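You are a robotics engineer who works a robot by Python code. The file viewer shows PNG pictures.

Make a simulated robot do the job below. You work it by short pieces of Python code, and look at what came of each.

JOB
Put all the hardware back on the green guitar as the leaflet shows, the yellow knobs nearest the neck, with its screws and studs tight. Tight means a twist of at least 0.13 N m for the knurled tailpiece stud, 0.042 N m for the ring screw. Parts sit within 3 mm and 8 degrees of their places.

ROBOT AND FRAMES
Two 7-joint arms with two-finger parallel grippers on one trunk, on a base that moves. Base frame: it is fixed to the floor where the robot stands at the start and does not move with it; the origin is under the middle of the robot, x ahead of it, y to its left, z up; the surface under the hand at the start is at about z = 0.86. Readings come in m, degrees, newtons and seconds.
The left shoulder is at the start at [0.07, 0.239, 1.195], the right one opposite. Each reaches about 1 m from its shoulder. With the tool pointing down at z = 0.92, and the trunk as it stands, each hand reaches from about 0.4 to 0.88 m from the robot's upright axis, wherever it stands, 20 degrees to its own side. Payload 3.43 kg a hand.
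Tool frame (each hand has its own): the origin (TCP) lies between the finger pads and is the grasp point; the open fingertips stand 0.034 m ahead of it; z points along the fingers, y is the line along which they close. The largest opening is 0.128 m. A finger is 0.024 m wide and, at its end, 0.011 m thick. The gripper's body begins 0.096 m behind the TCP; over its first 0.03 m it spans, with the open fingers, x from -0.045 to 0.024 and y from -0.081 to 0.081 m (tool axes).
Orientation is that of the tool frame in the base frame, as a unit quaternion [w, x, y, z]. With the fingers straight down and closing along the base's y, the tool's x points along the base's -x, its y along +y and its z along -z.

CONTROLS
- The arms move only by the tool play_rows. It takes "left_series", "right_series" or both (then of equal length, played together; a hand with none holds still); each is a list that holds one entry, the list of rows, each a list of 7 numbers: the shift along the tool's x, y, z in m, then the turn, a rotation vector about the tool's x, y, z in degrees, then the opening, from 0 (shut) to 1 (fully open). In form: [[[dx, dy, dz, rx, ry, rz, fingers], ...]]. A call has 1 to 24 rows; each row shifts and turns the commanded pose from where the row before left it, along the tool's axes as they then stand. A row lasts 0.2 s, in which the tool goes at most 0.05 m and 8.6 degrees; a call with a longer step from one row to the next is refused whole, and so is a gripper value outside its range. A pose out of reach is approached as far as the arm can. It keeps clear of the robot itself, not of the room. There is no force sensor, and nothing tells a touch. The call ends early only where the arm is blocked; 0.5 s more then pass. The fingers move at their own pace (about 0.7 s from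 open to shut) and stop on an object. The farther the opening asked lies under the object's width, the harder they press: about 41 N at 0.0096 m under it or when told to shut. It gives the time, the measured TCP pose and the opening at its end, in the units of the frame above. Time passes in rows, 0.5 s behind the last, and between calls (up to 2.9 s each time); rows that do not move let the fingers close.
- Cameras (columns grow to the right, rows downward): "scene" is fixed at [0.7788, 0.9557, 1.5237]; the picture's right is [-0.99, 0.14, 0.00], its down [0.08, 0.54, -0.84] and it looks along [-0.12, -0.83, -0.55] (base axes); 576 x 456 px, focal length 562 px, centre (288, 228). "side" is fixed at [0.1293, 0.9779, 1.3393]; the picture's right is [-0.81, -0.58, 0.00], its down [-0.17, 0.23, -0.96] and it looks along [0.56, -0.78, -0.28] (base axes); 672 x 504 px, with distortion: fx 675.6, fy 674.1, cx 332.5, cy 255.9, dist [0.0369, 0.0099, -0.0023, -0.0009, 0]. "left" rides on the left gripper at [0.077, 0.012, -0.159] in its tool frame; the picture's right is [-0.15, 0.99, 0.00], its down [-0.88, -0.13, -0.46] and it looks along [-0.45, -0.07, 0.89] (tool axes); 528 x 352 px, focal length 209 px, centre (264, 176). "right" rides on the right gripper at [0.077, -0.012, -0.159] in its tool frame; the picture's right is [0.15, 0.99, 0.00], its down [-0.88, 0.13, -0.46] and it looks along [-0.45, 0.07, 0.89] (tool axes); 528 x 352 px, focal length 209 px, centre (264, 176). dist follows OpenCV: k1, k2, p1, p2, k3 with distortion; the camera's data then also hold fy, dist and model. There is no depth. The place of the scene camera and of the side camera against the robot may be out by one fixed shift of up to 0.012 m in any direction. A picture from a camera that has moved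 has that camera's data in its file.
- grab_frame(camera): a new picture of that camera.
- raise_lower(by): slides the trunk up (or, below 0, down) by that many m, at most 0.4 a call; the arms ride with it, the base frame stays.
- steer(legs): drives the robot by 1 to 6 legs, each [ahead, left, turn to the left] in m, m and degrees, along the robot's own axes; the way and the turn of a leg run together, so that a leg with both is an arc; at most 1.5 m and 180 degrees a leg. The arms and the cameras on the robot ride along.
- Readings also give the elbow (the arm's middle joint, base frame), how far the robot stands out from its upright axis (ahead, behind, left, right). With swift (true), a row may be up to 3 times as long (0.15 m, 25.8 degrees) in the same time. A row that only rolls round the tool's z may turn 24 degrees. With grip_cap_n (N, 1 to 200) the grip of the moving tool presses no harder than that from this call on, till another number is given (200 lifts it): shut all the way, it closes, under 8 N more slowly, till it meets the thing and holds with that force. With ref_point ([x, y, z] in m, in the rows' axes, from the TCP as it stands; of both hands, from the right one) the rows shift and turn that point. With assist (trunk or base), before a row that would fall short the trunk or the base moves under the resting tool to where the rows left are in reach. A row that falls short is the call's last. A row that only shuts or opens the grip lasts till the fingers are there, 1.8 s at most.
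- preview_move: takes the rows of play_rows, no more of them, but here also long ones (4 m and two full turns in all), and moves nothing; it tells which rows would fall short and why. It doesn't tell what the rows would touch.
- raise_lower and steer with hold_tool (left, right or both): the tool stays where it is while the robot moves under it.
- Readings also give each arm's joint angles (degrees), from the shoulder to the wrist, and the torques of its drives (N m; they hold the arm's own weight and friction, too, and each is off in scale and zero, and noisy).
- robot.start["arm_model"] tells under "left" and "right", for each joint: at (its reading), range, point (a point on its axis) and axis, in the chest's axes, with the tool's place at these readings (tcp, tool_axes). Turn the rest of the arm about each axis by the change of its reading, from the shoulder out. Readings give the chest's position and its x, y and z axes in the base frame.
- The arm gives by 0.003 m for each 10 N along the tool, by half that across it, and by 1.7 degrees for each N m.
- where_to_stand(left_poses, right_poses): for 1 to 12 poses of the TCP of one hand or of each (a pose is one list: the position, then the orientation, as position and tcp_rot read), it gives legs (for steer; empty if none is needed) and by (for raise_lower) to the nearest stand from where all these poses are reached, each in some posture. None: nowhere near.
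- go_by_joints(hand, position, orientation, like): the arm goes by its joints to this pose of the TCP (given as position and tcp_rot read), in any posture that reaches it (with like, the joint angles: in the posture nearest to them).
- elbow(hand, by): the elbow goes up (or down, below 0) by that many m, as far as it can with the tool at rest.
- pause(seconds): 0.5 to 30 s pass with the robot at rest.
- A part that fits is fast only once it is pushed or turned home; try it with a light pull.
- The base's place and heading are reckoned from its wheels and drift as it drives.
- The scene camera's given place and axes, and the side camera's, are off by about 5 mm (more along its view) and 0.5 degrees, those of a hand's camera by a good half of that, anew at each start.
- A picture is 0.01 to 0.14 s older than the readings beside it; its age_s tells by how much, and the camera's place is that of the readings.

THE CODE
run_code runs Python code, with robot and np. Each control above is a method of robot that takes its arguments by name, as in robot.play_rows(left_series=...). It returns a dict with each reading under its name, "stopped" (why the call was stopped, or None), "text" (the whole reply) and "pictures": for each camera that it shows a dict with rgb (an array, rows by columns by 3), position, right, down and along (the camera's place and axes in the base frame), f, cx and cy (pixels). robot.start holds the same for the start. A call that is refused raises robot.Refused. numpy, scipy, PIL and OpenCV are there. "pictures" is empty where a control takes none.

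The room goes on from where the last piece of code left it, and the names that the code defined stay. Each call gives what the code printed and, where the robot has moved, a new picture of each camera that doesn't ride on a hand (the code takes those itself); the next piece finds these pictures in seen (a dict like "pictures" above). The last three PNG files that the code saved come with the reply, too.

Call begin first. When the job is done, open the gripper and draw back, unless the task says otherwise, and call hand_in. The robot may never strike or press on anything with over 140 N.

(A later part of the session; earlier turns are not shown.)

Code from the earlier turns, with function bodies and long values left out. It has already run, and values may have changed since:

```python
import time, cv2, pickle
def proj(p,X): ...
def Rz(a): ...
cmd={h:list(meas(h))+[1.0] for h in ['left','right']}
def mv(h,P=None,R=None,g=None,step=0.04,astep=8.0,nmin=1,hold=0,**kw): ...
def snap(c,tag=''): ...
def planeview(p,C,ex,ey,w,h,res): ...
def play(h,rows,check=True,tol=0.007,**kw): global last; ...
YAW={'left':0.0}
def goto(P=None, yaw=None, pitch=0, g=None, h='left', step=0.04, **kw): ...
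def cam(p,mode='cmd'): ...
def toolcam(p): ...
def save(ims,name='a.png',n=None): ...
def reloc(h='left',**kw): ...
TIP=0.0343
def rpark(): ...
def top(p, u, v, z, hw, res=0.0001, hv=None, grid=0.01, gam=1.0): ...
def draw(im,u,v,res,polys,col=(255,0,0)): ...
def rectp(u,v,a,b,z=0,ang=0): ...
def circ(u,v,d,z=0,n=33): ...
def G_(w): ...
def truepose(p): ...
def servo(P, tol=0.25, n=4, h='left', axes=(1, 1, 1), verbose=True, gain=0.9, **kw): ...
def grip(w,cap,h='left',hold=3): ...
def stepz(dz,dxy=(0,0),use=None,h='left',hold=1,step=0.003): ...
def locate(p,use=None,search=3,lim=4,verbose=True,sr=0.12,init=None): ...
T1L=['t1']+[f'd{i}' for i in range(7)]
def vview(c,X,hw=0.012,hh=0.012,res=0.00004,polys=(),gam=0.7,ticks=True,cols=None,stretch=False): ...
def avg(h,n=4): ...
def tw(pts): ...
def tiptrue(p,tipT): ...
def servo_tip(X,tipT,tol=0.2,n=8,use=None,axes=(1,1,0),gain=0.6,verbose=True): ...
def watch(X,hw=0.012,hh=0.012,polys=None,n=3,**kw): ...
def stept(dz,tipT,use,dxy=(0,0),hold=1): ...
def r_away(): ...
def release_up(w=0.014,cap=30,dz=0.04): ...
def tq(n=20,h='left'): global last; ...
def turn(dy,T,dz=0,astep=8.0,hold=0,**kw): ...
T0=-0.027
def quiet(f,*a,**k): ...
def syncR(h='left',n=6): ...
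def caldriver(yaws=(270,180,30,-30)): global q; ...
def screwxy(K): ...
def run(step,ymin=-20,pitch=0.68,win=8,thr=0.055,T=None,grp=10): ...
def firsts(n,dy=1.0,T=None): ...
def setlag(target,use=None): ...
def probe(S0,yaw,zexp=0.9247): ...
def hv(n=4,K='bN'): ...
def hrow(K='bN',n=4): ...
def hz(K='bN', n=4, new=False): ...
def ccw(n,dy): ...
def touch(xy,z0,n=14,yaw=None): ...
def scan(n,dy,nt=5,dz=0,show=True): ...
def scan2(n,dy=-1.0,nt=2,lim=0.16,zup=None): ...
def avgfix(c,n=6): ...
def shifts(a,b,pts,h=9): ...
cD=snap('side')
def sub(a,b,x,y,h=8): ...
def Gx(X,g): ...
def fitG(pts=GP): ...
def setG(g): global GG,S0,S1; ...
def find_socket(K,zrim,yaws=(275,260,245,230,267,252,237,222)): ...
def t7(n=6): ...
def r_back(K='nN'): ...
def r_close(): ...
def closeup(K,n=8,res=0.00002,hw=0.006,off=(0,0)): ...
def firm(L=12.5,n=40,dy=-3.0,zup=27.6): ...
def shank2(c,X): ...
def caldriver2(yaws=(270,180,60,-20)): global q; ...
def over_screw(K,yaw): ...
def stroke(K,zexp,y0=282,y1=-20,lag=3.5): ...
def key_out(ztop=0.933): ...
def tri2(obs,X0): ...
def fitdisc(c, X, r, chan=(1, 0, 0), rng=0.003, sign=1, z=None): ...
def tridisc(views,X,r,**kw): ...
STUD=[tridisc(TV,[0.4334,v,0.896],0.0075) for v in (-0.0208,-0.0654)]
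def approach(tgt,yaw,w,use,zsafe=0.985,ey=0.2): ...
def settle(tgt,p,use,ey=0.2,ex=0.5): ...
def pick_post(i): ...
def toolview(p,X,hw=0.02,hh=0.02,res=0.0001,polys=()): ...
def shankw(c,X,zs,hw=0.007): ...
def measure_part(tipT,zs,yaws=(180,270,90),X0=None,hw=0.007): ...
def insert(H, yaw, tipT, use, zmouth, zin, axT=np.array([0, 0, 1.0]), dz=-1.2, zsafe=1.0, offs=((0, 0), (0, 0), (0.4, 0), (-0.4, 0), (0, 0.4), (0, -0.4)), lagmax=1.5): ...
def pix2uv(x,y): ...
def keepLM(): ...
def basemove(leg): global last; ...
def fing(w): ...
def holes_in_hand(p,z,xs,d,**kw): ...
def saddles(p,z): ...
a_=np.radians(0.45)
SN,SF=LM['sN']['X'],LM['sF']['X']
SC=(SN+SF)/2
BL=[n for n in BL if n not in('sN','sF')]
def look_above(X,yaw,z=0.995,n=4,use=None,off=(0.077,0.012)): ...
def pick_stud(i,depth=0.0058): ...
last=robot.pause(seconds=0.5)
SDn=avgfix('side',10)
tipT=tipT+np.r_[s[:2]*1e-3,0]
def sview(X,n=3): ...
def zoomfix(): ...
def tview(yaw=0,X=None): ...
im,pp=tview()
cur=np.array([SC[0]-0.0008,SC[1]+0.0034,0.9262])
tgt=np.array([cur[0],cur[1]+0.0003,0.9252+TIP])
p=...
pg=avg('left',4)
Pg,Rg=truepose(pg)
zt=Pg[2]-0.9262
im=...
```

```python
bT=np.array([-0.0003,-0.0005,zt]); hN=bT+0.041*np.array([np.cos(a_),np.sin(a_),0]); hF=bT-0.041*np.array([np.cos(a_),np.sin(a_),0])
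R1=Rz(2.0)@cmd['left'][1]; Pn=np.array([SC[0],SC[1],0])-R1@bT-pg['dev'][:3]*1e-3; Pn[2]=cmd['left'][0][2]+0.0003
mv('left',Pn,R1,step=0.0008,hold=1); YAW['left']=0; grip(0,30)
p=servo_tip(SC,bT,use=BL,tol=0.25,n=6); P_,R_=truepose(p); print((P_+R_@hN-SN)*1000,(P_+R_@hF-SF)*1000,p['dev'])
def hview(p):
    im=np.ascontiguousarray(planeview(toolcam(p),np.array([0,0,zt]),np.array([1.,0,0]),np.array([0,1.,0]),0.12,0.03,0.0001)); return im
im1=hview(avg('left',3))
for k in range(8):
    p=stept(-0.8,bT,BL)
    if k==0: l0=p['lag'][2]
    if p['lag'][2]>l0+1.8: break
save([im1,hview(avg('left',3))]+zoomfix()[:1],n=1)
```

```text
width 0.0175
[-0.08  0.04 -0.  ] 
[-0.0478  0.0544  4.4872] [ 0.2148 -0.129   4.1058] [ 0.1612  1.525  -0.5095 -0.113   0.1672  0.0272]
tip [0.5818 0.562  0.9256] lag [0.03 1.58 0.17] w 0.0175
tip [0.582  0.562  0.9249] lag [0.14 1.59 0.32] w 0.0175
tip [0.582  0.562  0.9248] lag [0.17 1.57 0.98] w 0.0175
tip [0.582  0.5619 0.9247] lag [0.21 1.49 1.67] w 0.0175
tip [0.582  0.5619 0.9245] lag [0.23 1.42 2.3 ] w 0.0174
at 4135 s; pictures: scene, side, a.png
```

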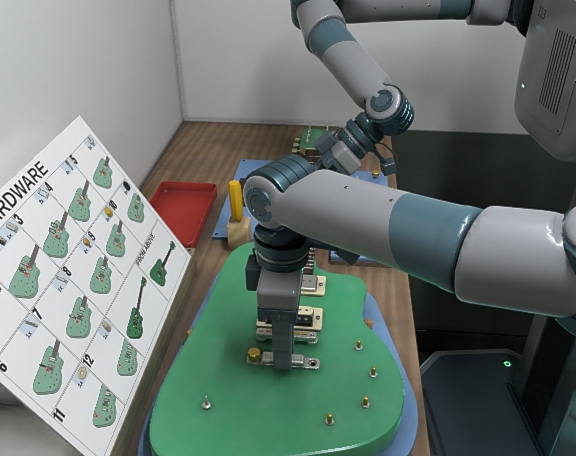

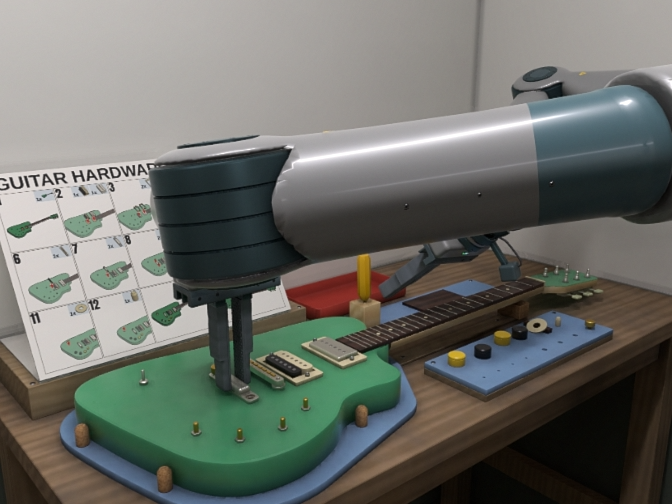

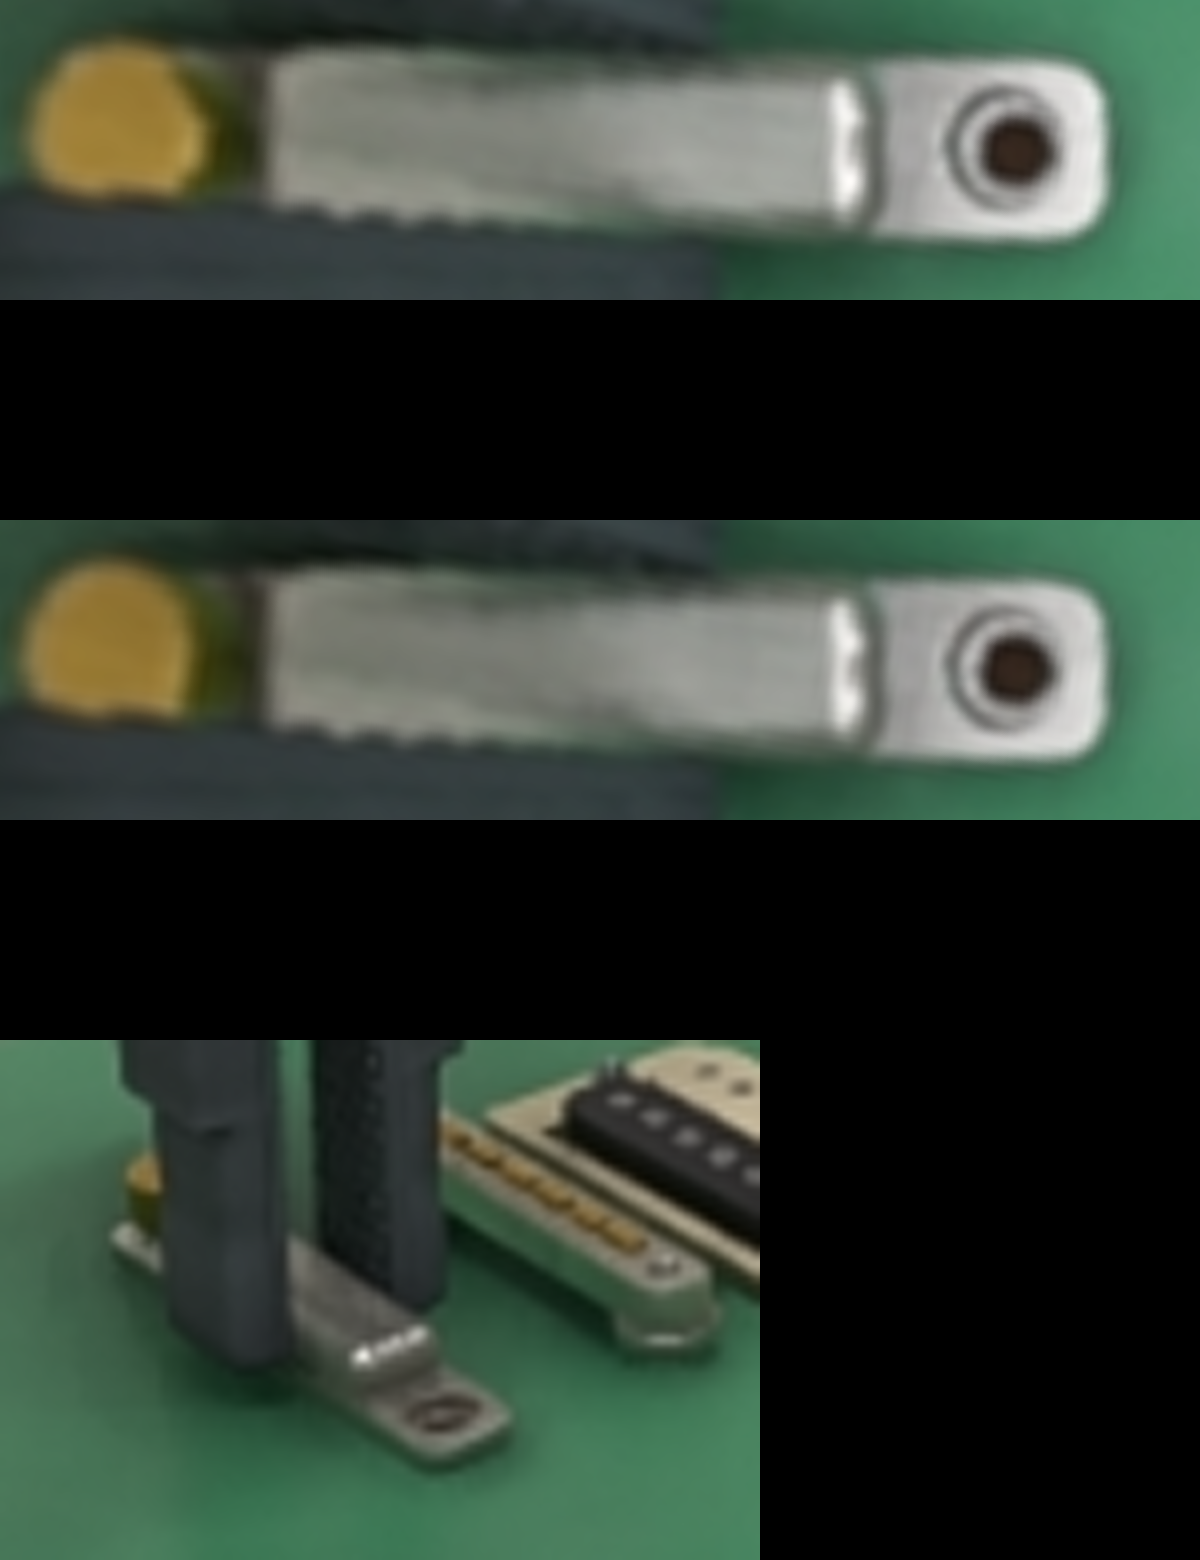

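```python
stept(1.8,bT,BL); release_up(0.026,30,0.05); grip(0.07,30)
pp=look_above(SN,0,z=0.99,off=(0.05,0)); im=top(pp,SN[0],SN[1],0.9214,0.015,0.00008); draw(im,SN[0],SN[1],0.00008,[circ(SN[0],SN[1],0.007)])
goto([0.56,0.43,1.05],0); SD2=avgfix('side',10)
z=lambda a: np.uint8(cv2.resize(a[360:410,195:290],None,fx=9,fy=9,interpolation=cv2.INTER_CUBIC).clip(0,255))
print(shifts(SDn,SD2,[(250,398),(240,391),(230,384)],h=5))
save([z(SDn),z(SD2),im],n=2)
```

```text
tip [0.5821 0.5618 0.9245] lag [0.24 1.38 0.46] w 0.0174
width 0.0262
width 0.0703
dev [ 0.42  1.17 -1.18  0.03  0.18  0.04] n 17 0 res 0.07  []
[[-0.33 -0.17  0.95]
 [-0.33 -0.17  0.98]
 [ 0.    0.    1.  ]]
at 4143 s; pictures: scene, side, a.png
```

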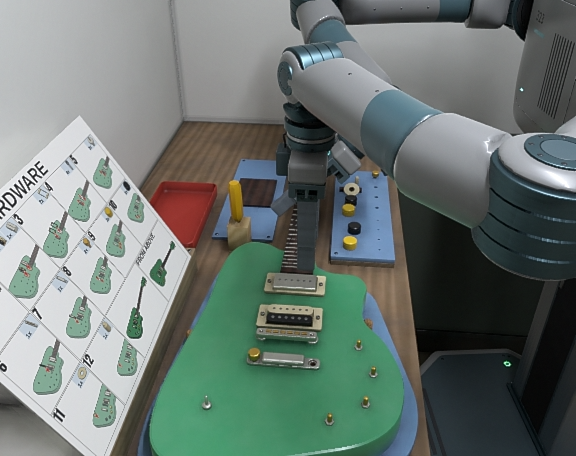

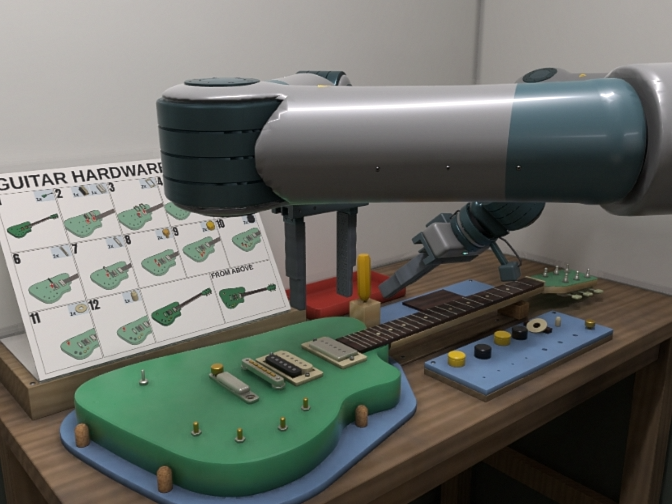

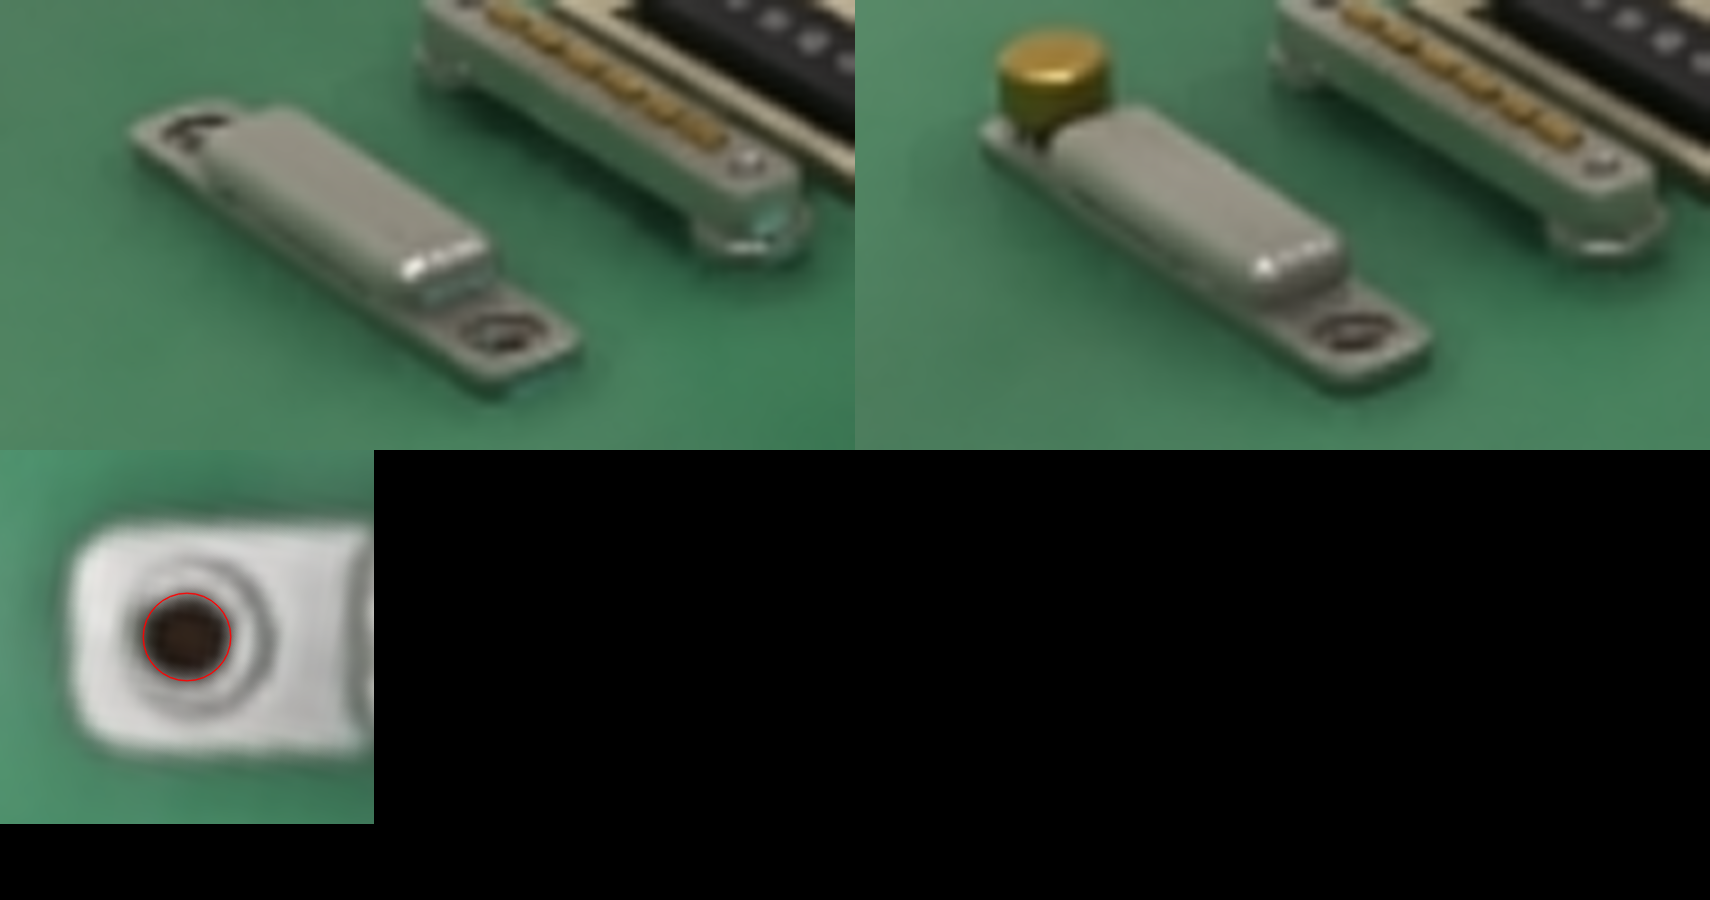

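```python
goto([0.54,0.44,1.04],180); r_away(); rpark(); goto([0.50,0.30,1.02]); goto([0.46,0.03,1.0])
def pick_stud(i,depth=0.008,xo=0.008):
    X=STUD[i].copy(); X[2]=0.8980; tgt=np.array([X[0]-xo,X[1]-0.0003,X[2]-depth+TIP])
    p=approach(tgt,180,0.024,T1L); f=fitdisc(cam(p),X,0.0075); print('head',f)
    p0=settle(tgt,p,T1L,ex=0.4)
    grip(0,30); pg=avg('left',3); locate(pg,use=T1L); Pg,Rg=truepose(pg); dTp=Rg.T@(X-Pg); print('head top in tool',dTp*1000)
    for dz in (2,3,5): p=stepz(dz,use=T1L)
    mv('left',cmd['left'][0]+[0,0,0.02],step=0.004); mv('left',cmd['left'][0]+[0,0,0.04],step=0.02); p1=avg('left',4); locate(p1,use=T1L)
    return dTp,p0,pg,p1
print(STUD)
STUD[1][:2]=[0.4335,-0.0662]
pT,p0,pg,p1=pick_stud(1)
save([toolview(p,pT,polys=[circ(pT[0],pT[1],0.016,pT[2])]) for p in (p0,pg,p1)]+[top(p1,STUD[1][0],STUD[1][1],0.8826,0.02)])
```

```text
[array([ 0.4335, -0.0213,  0.8969]), array([ 0.4337, -0.0659,  0.8979])]
dev [-1.23 -0.78  0.87  0.05  0.01  0.28] n 0 59 res  0.07 []
head (array([ 0.4331, -0.0669,  0.898 ]), np.float64(0.009497902745756945), np.float64(0.10409938133142127))
e [0.17 0.19 0.12] 9
width 0.0159
dev [ 0.57  0.08 -0.23  0.05  0.01  0.21] n 0 53 res  0.06 []
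head top in tool [ 8.0639 -0.1779 26.0335]
cmd [ 0.4249 -0.0665  0.9263] true [ 0.4254 -0.0665  0.9258] dev [ 0.56  0.06 -0.47  0.06  0.01  0.22] w 0.0159
cmd [ 0.4249 -0.0665  0.9293] true [ 0.4254 -0.0664  0.9288] dev [ 0.55  0.07 -0.48  0.06 -0.06  0.24] w 0.0159
cmd [ 0.4249 -0.0665  0.9343] true [ 0.4254 -0.0664  0.934 ] dev [ 0.52  0.11 -0.28  0.06 -0.06  0.23] w 0.0159
dev [ 0.36 -0.11  0.04  0.16 -0.05  0.21] n 0 75 res  0.09 []
at 4178 s; pictures: scene, side, a.png
```

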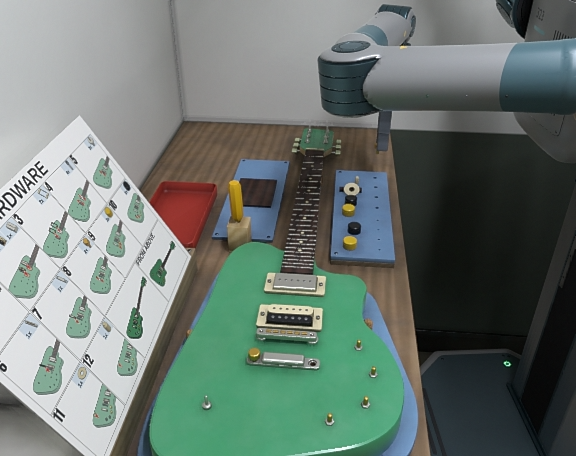

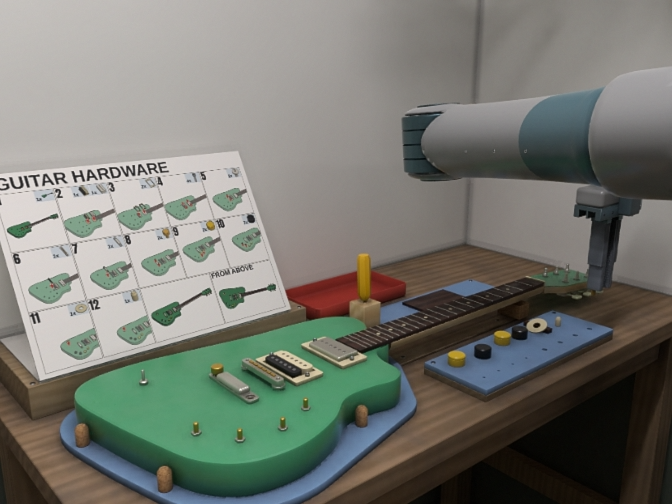

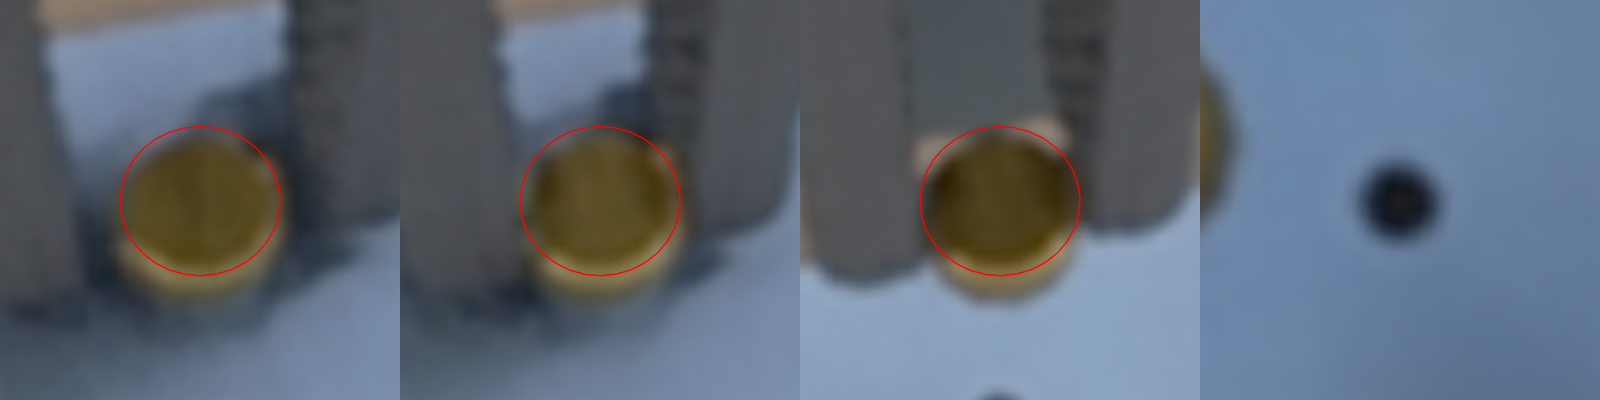

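```python
tipT=np.array([0.0080,-0.0005,0.0488]); goto([0.50,0.30,1.02]); goto([0.53,0.50,1.01]); reloc(use=BL)
ok,p=insert(SN+[-0.0002,0.0001,0],180,tipT,BL,0.9245,0.9100,dz=-1.0,lagmax=1.7,offs=((0,0),)); print(ok)
save([vview(cam(p),SN,0.035,0.035,0.0001)[0]]+zoomfix()[:1])
```

```text
dev [ 0.34  0.74  0.34  0.05 -0.01  0.24] n 21 0 res 0.13  ['ck5']
dev [-0.09  0.28 -0.09  0.07  0.04  0.17] n 18 0 res 0.09  ['ck0']
[-0.65 -0.39 -0.  ] [ 0.21 -0.15 -0.  ] [ 0.33 -0.19 -0.  ] [ 0.32 -0.21 -0.  ] [ 0.28 -0.18 -0.  ] [ 0.07  0.69 -0.  ] [ 0.16  0.16 -0.  ] 
tip [0.5406 0.5623 0.9258] lag [-0.5   0.28 -0.23] w 0.0159
tip [0.5415 0.5623 0.9244] lag [ 0.48  0.3  -0.55] w 0.0159
tip [0.5409 0.562  0.923 ] lag [-0.14  0.07 -1.  ] w 0.0159
tip [0.5407 0.5621 0.9228] lag [-0.33  0.08 -0.19] w 0.0159
tip [0.5409 0.5619 0.9214] lag [-0.2  -0.07 -0.56] w 0.0159
tip [0.5409 0.5619 0.9211] lag [-0.17 -0.12  0.06] w 0.0159
tip [0.5409 0.5619 0.9208] lag [-0.2  -0.09  0.78] w 0.0159
tip [0.5407 0.562  0.9183] lag [-0.41  0.05 -0.7 ] w 0.0159
tip [0.5407 0.562  0.9183] lag [-0.33  0.07  0.26] w 0.0159
tip [0.5408 0.5622 0.9166] lag [-0.28  0.18 -0.38] w 0.0159
tip [0.5406 0.5622 0.9153] lag [-0.48  0.21 -0.72] w 0.0159
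tip [0.5406 0.5622 0.9151] lag [-0.42  0.26  0.07] w 0.0159
tip [0.5403 0.5624 0.9139] lag [-0.74  0.45 -0.13] w 0.0159
tip [0.5403 0.5624 0.9139] lag [-0.73  0.47  0.89] w 0.0159
tip [0.5403 0.5624 0.9138] lag [-0.74  0.47  1.85] w 0.0159
False
at 4198 s; pictures: scene, side, a.png
```

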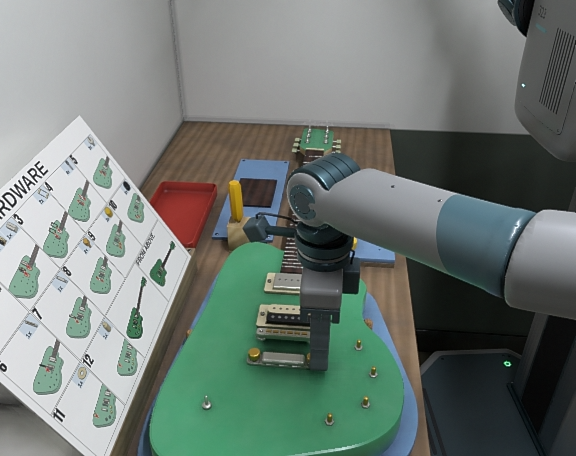

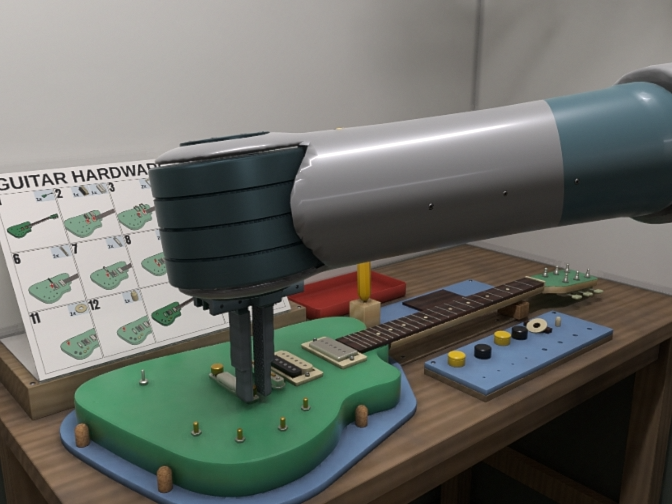

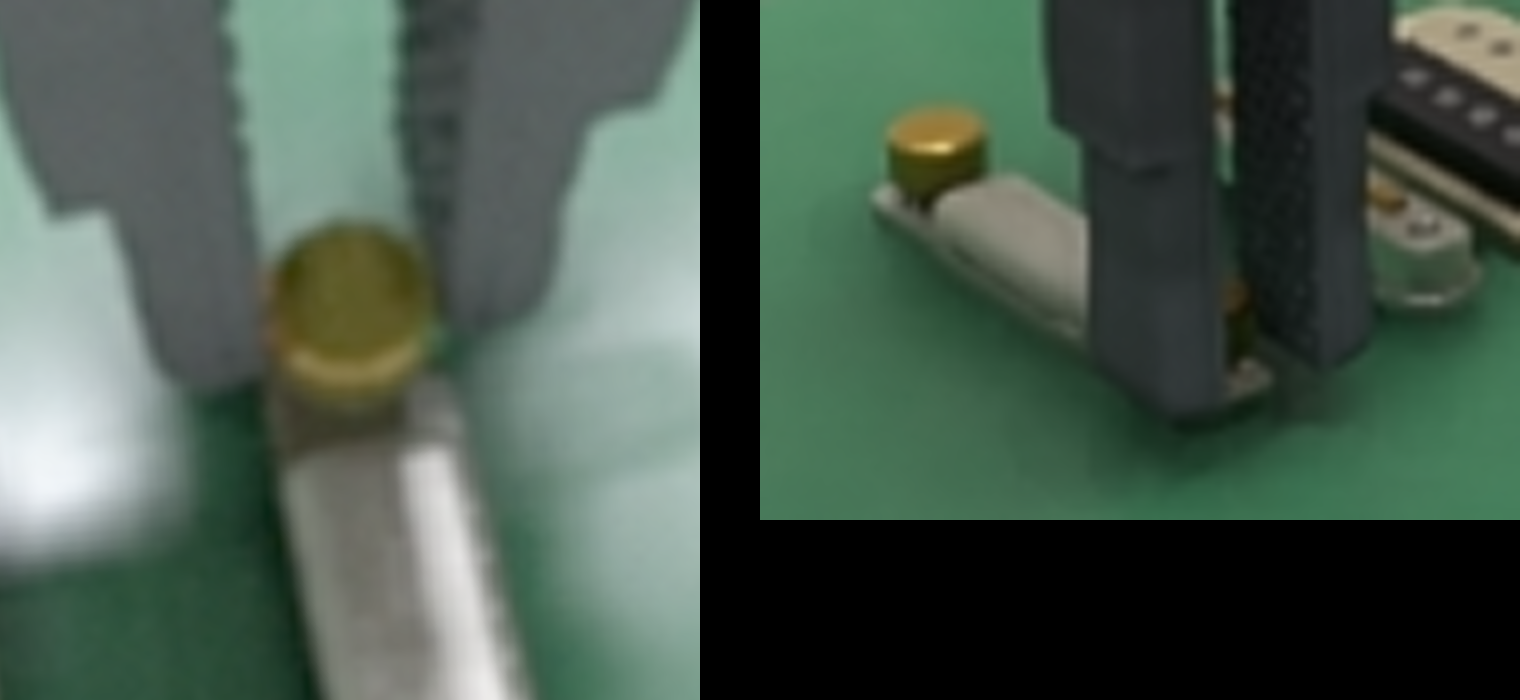

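```python
ZT=0.9283+TIP
def recentre(S,T,tol=0.3,n=5):
    for i in range(n):
        p=snap('left'); quiet(locate,p,use=BL,verbose=False)
        if not p['ok']: return p
        e=np.r_[(np.array(S[:2])-tiptrue(p,T)[:2]),ZT-truepose(p)[0][2]]
        if np.abs(e[:2]).max()*1000<tol and abs(e[2])<0.0007: break
        mv('left',cmd['left'][0]+0.7*np.clip(e,-0.0015,0.0015),hold=1)
    return p
def qgrip(w,cap,hold=3): return play('left',[[0,0,0,0,0,0,G_(w)]]*(1+hold),grip_cap_n=cap,check=False)
def sstroke(S,T,yc=180,amp=27,cap=10,press=0.0,nt=3):
    turn(yc+amp-YAW['left'],T); recentre(S,T)
    qgrip(0,cap); w=last['left_gripper_width']
    if press: mv('left',cmd['left'][0]-[0,0,press*1e-3])
    turn(-2*amp,T,check=False); f=last['left_joint torques'][6]-T0+0.028; tor=np.mean([f]+list(tq(nt)[:,6]-T0+0.01))
    if press: mv('left',cmd['left'][0]+[0,0,press*1e-3])
    qgrip(0.0215,cap,hold=1); return round(float(f),2),round(float(tor),2),w
TS=np.array([0.0080,-0.0005,0.03]); S_=np.array([0.5405,0.5622])
turn(-27,TS,check=False); print(t7(4)); mv('left',cmd['left'][0]+[0,0,0.0015]); qgrip(0.0215,10)
for k in range(7):
    r=sstroke(S_,TS,cap=12,press=1.2); print(r,end=' ')
    if r[1]<-0.12: break
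mv('left',cmd['left'][0]+[0,0,0.04],step=0.01); SD3=avgfix('side',8); save([z(SD2),z(SD3)])
```

```text
-0.05800000000000001
(-0.01, 0.05, 0.016) (-0.02, 0.0, 0.0157) (-0.07, -0.05, 0.0161) (0.04, 0.0, 0.016) (-0.01, -0.01, 0.0159) (-0.02, -0.03, 0.0161) (-0.03, -0.04, 0.016)
at 4272 s; pictures: scene, side, a.png
```

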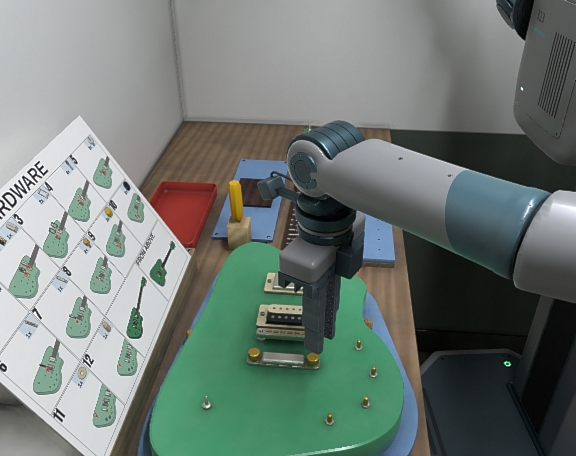

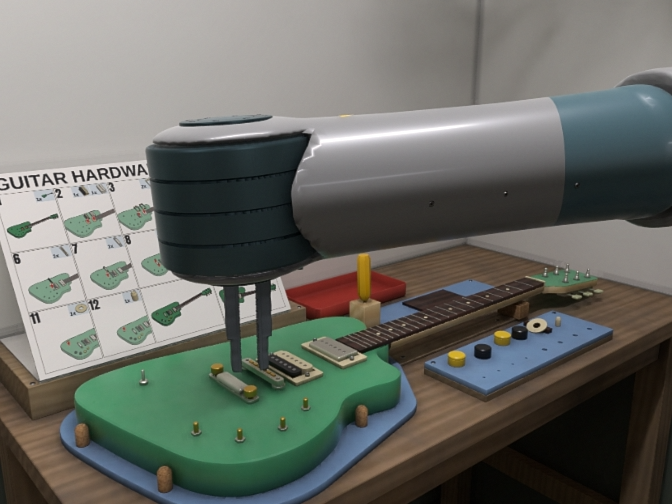

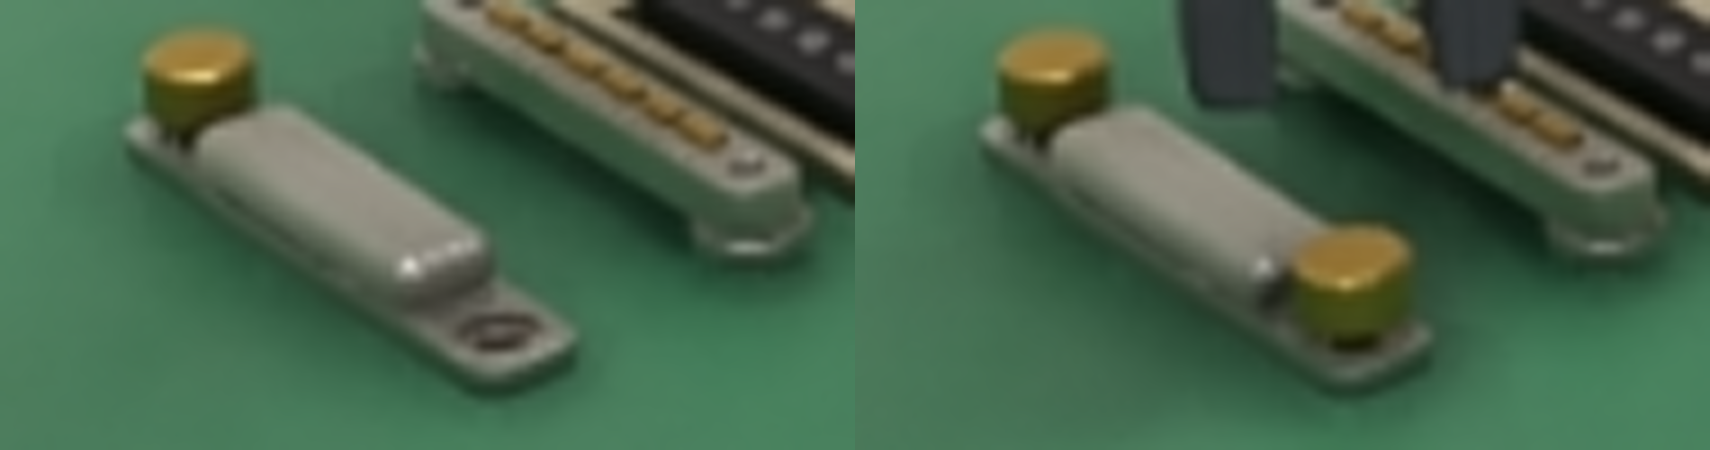

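```python
def dzside(a,b,X):
    uv=proj(cD,np.array(X))[0]; J=proj(cD,np.array(X)+[0,0,0.001])[0]-uv
    def top_row(im,x0,y0):
        g=im[y0-9:y0+9,x0-8:x0+9]; y=np.clip(g[...,0]-g[...,2]-60,0,None)*(g[...,0]>g[...,1]+12); return (y.sum(1)@np.arange(18))/y.sum()+y0-9
    x0,y0=(250,389) if X[0]<0.58 else (217,367)
    return (top_row(b,x0,y0)-top_row(a,x0,y0))/J[1]
def down_to_stud(S,T):
    p=reloc(use=BL,verbose=False); P=np.r_[S[:2],0]-cmd['left'][1]@T; P[2]=ZT+0.014; mv('left',P,step=0.01,hold=1)
    quiet(servo_tip,np.r_[S[:2],0.93],T,use=BL,tol=0.4,n=4,verbose=False); mv('left',cmd['left'][0]+[0,0,-0.014],step=0.004,hold=1)
def strokes(S,T,n,yc=180,ref=None,**kw):
    down_to_stud(S,T); hit=False
    for k in range(n):
        r=sstroke(S,T,yc=yc,**kw); print(r,end=' ')
        if r[1]<-0.10: hit=True; break
    mv('left',cmd['left'][0]+[0,0,0.045],step=0.01); im=avgfix('side',8); print('\ndz',round(dzside(ref,im,np.r_[S[:2],0.935]),2),'hit',hit); return hit,im
hit,SD4=strokes(S_,TS,7,ref=SD3,cap=12,press=0.8)
if not hit: hit,SD5=strokes(S_,TS,7,ref=SD3,cap=12,press=0.8)
save([z(SD3),z(avgfix('side',8))])
```

```text
(0.0, 0.01, 0.0158) (0.06, 0.0, 0.0159) (-0.02, 0.01, 0.0161) (-0.07, 0.01, 0.0157) (0.01, -0.06, 0.0163) (-0.12, -0.01, 0.0159) (-0.12, -0.04, 0.0156) 
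dz -1.34 hit False
(0.07, 0.02, 0.0161) (-0.07, -0.03, 0.016) (-0.09, -0.01, 0.016) (-0.06, -0.03, 0.0156) (-0.01, 0.02, 0.0161) (-0.12, -0.03, 0.0161) (-0.05, -0.01, 0.0158) 
dz -2.73 hit False
at 4426 s; pictures: scene, side, a.png
```

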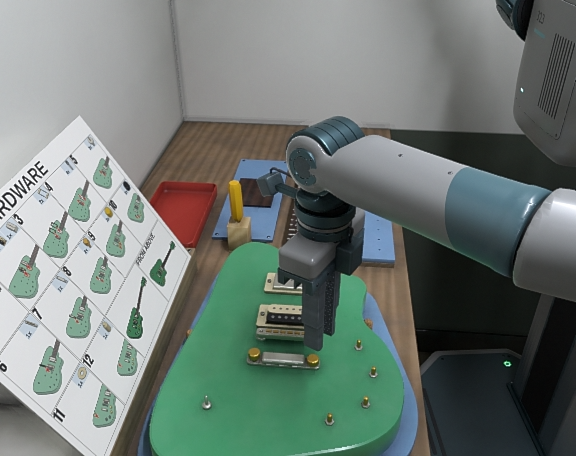

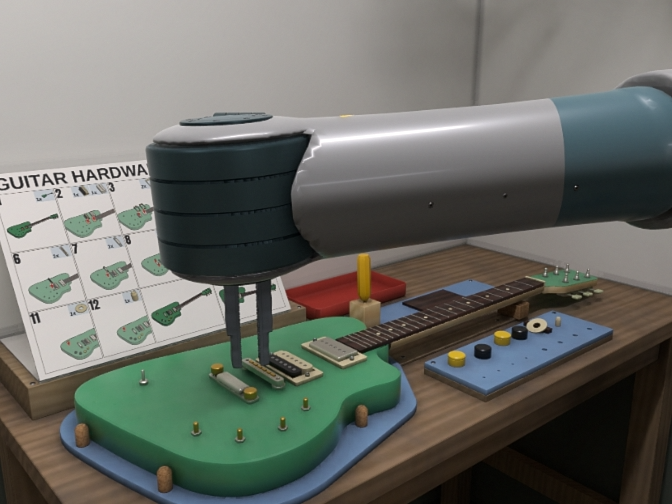

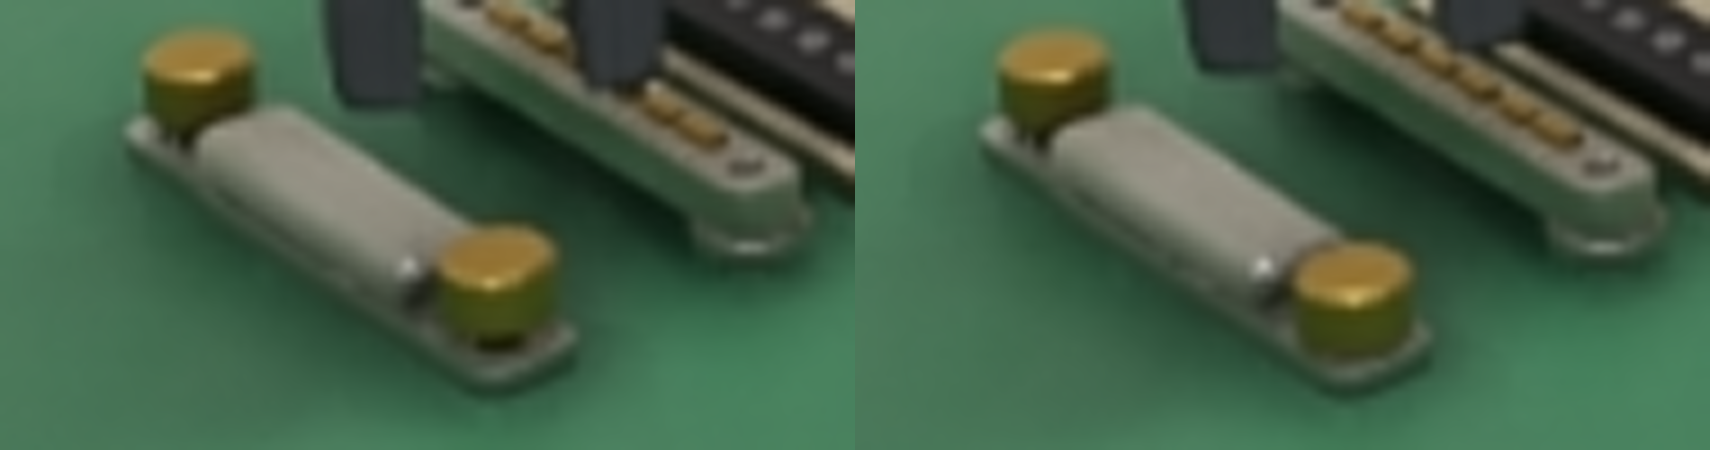

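```python
ZT=0.9268+TIP
hit,SD6=strokes(S_,TS,7,ref=SD3,cap=12,press=0.0,nt=4)
save([z(SD5),z(SD6)])
```

```text
(-0.04, 0.05, 0.0161) (-0.04, 0.01, 0.0157) (-0.01, 0.02, 0.0162) (-0.01, 0.01, 0.016) (-0.08, 0.02, 0.016) (-0.07, -0.03, 0.0157) (-0.07, -0.02, 0.0159) 
dz -3.76 hit False
at 4500 s; pictures: scene, side, a.png
```

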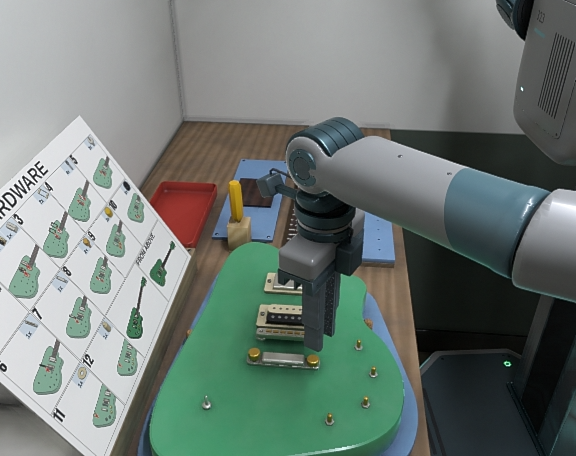

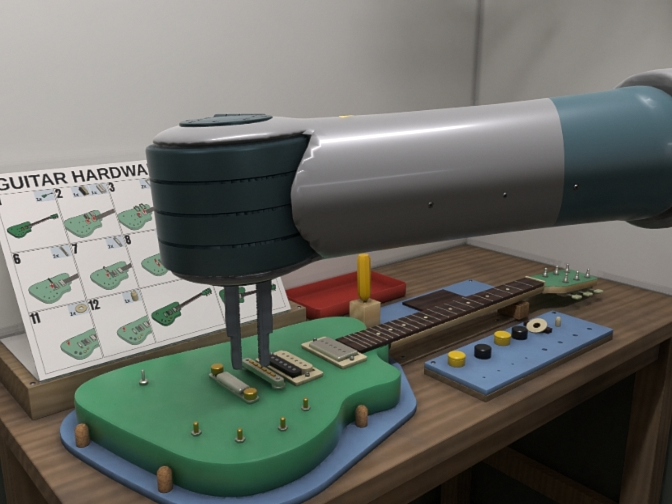

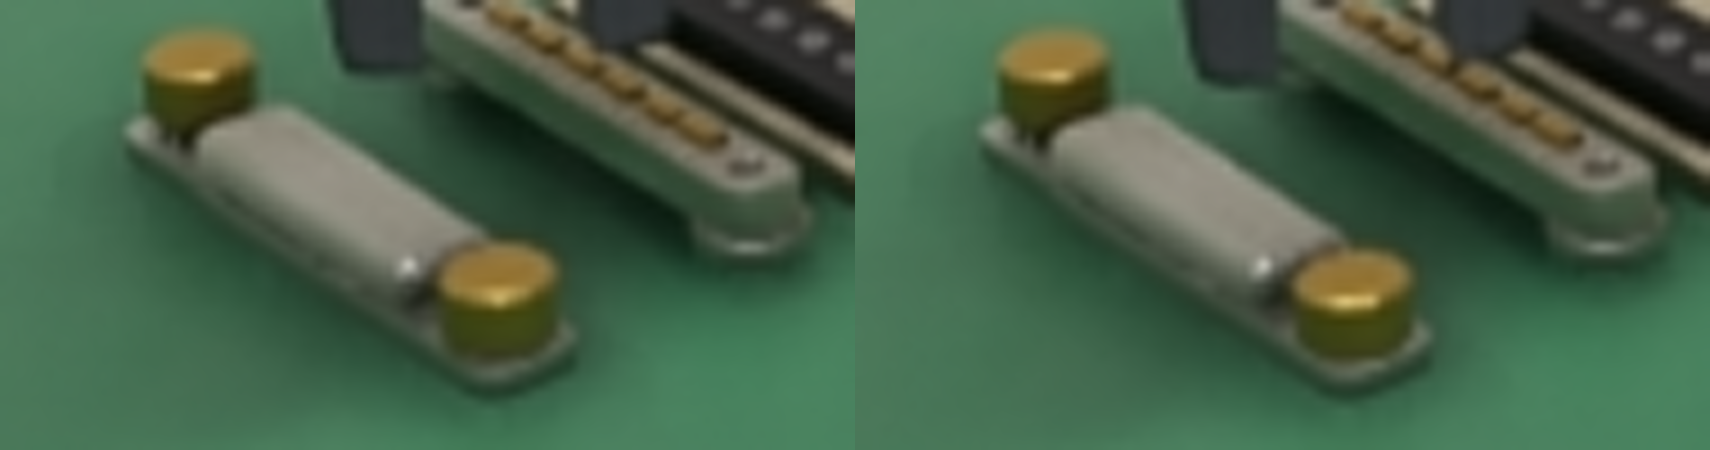

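```python
def stight(S,T,cap,yc=180,amp=25,dy=-1.25,lim=0.26,down=True,up=True):
    if down: down_to_stud(S,T)
    turn(yc+amp-YAW['left'],T); recentre(S,T,tol=0.25); qgrip(0,cap,hold=5); v=[]
    while YAW['left']+dy>=yc-amp-1e-6:
        turn(dy,T,check=False); v.append(last['left_joint torques'][6]-T0+0.028)
        if len(v)>=4 and np.mean(v[-4:])<-lim: print('limit'); break
    v=np.array(v); k=len(v)//5*5; print('cap',cap,'w',last['left_gripper_width'],'by5',v[:k].reshape(-1,5).mean(1).round(3),'last',v[-4:].round(2),'yaw',YAW['left'])
    qgrip(0.0215,cap,hold=2)
    if up: mv('left',cmd['left'][0]+[0,0,0.045],step=0.01)
    return v
v=stight(S_,TS,22)
SD7=avgfix('side',8); print(dzside(SD3,SD7,np.r_[S_,0.935])); save([z(SD6),z(SD7)])
```

```text
cap 22 w 0.0159 by5 [-0.099 -0.083 -0.123 -0.051 -0.069 -0.093 -0.107 -0.049] last [-0.04 -0.06 -0.01 -0.12] yaw 155.0
-3.7111966361768682
at 4536 s; pictures: scene, side, a.png
```

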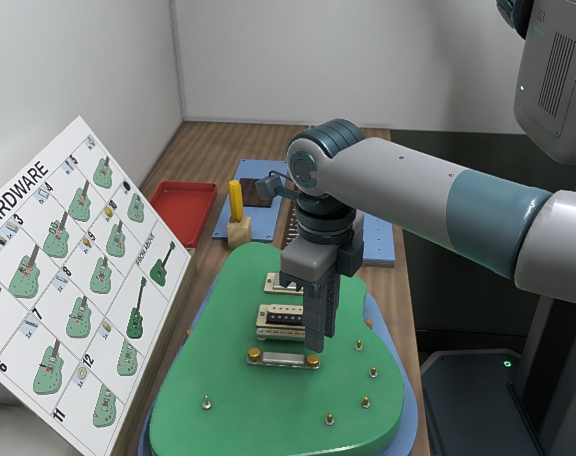

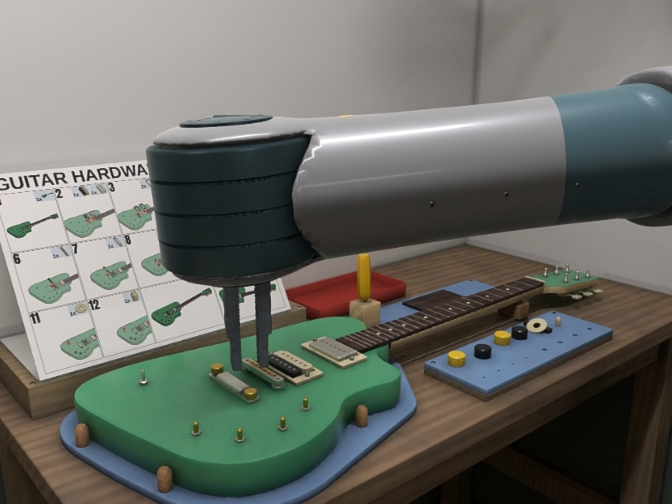

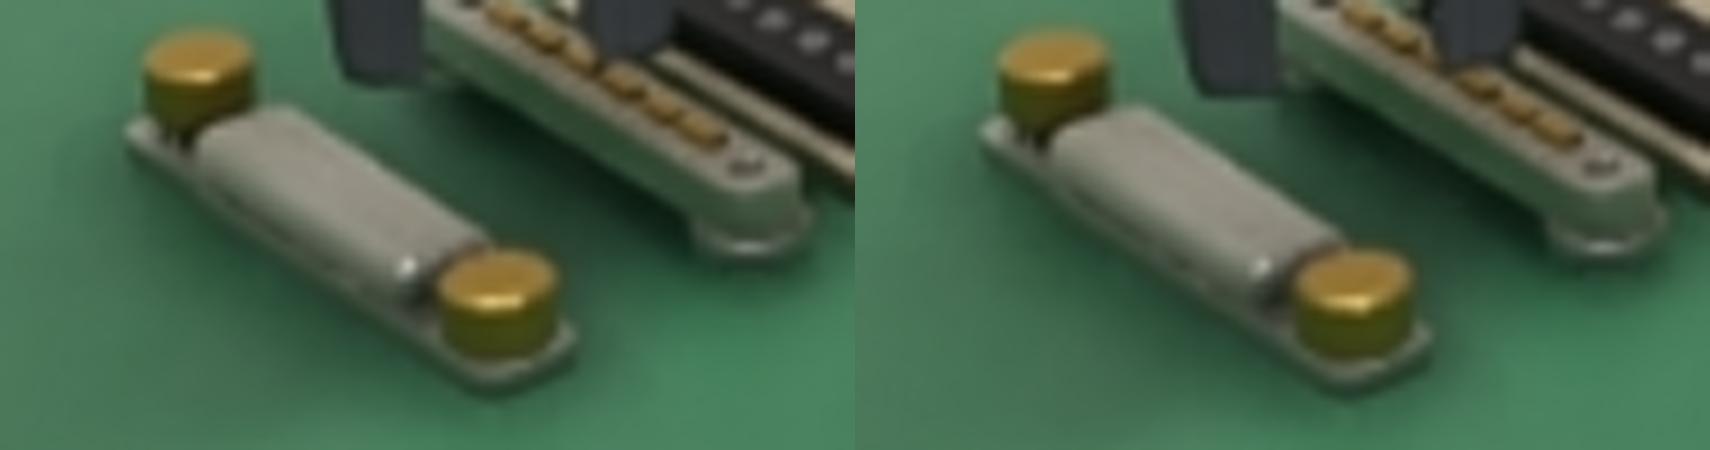

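```python
v=stight(S_,TS,60,dy=-1.25,up=False)
v=stight(S_,TS,60,dy=-5,down=False) if np.mean(v[-10:])>-0.19 else None
SD7=avgfix('side',8); print(dzside(SD3,SD7,np.r_[S_,0.935]))
```

```text
cap 60 w 0.0151 by5 [-0.139 -0.097 -0.123 -0.141 -0.145 -0.123 -0.183 -0.209] last [-0.18 -0.14 -0.2  -0.2 ] yaw 155.0
-3.370254970791067
at 4566 s; pictures: scene, side
```

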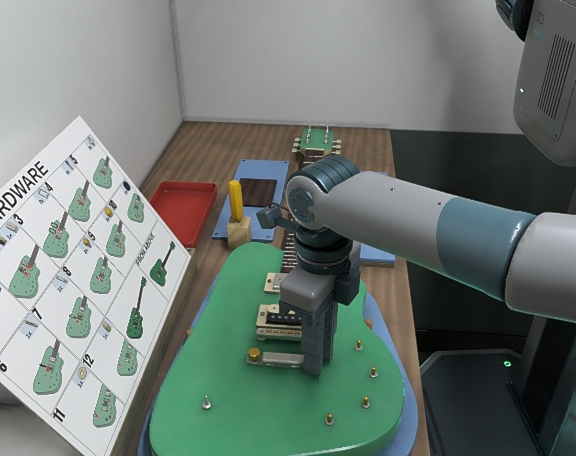

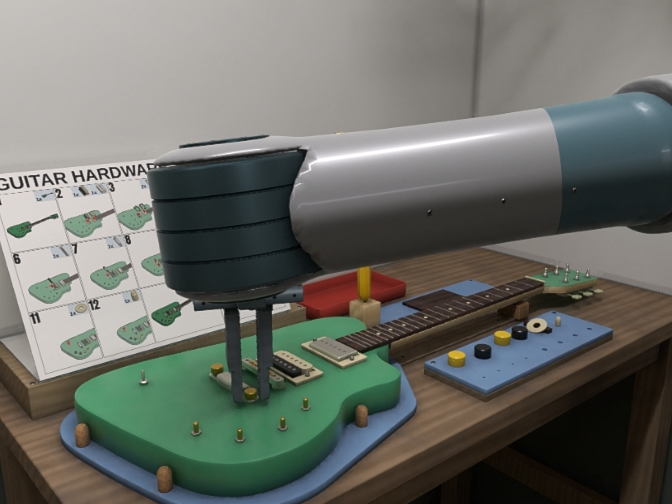

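```python
v=stight(S_,TS,60,dy=-1.0,amp=15,down=False,lim=0.27); print(v.mean().round(3),(v.std()/np.sqrt(len(v))).round(3))
SD7=avgfix('side',8); print(dzside(SD3,SD7,np.r_[S_,0.935])); save([z(SD6),z(SD7)])
```

```text
cap 60 w 0.0152 by5 [-0.157 -0.109 -0.131 -0.175 -0.247 -0.249] last [-0.2  -0.22 -0.32 -0.32] yaw 165.0
-0.178 0.013
-3.947217140915355
at 4590 s; pictures: scene, side, a.png
```

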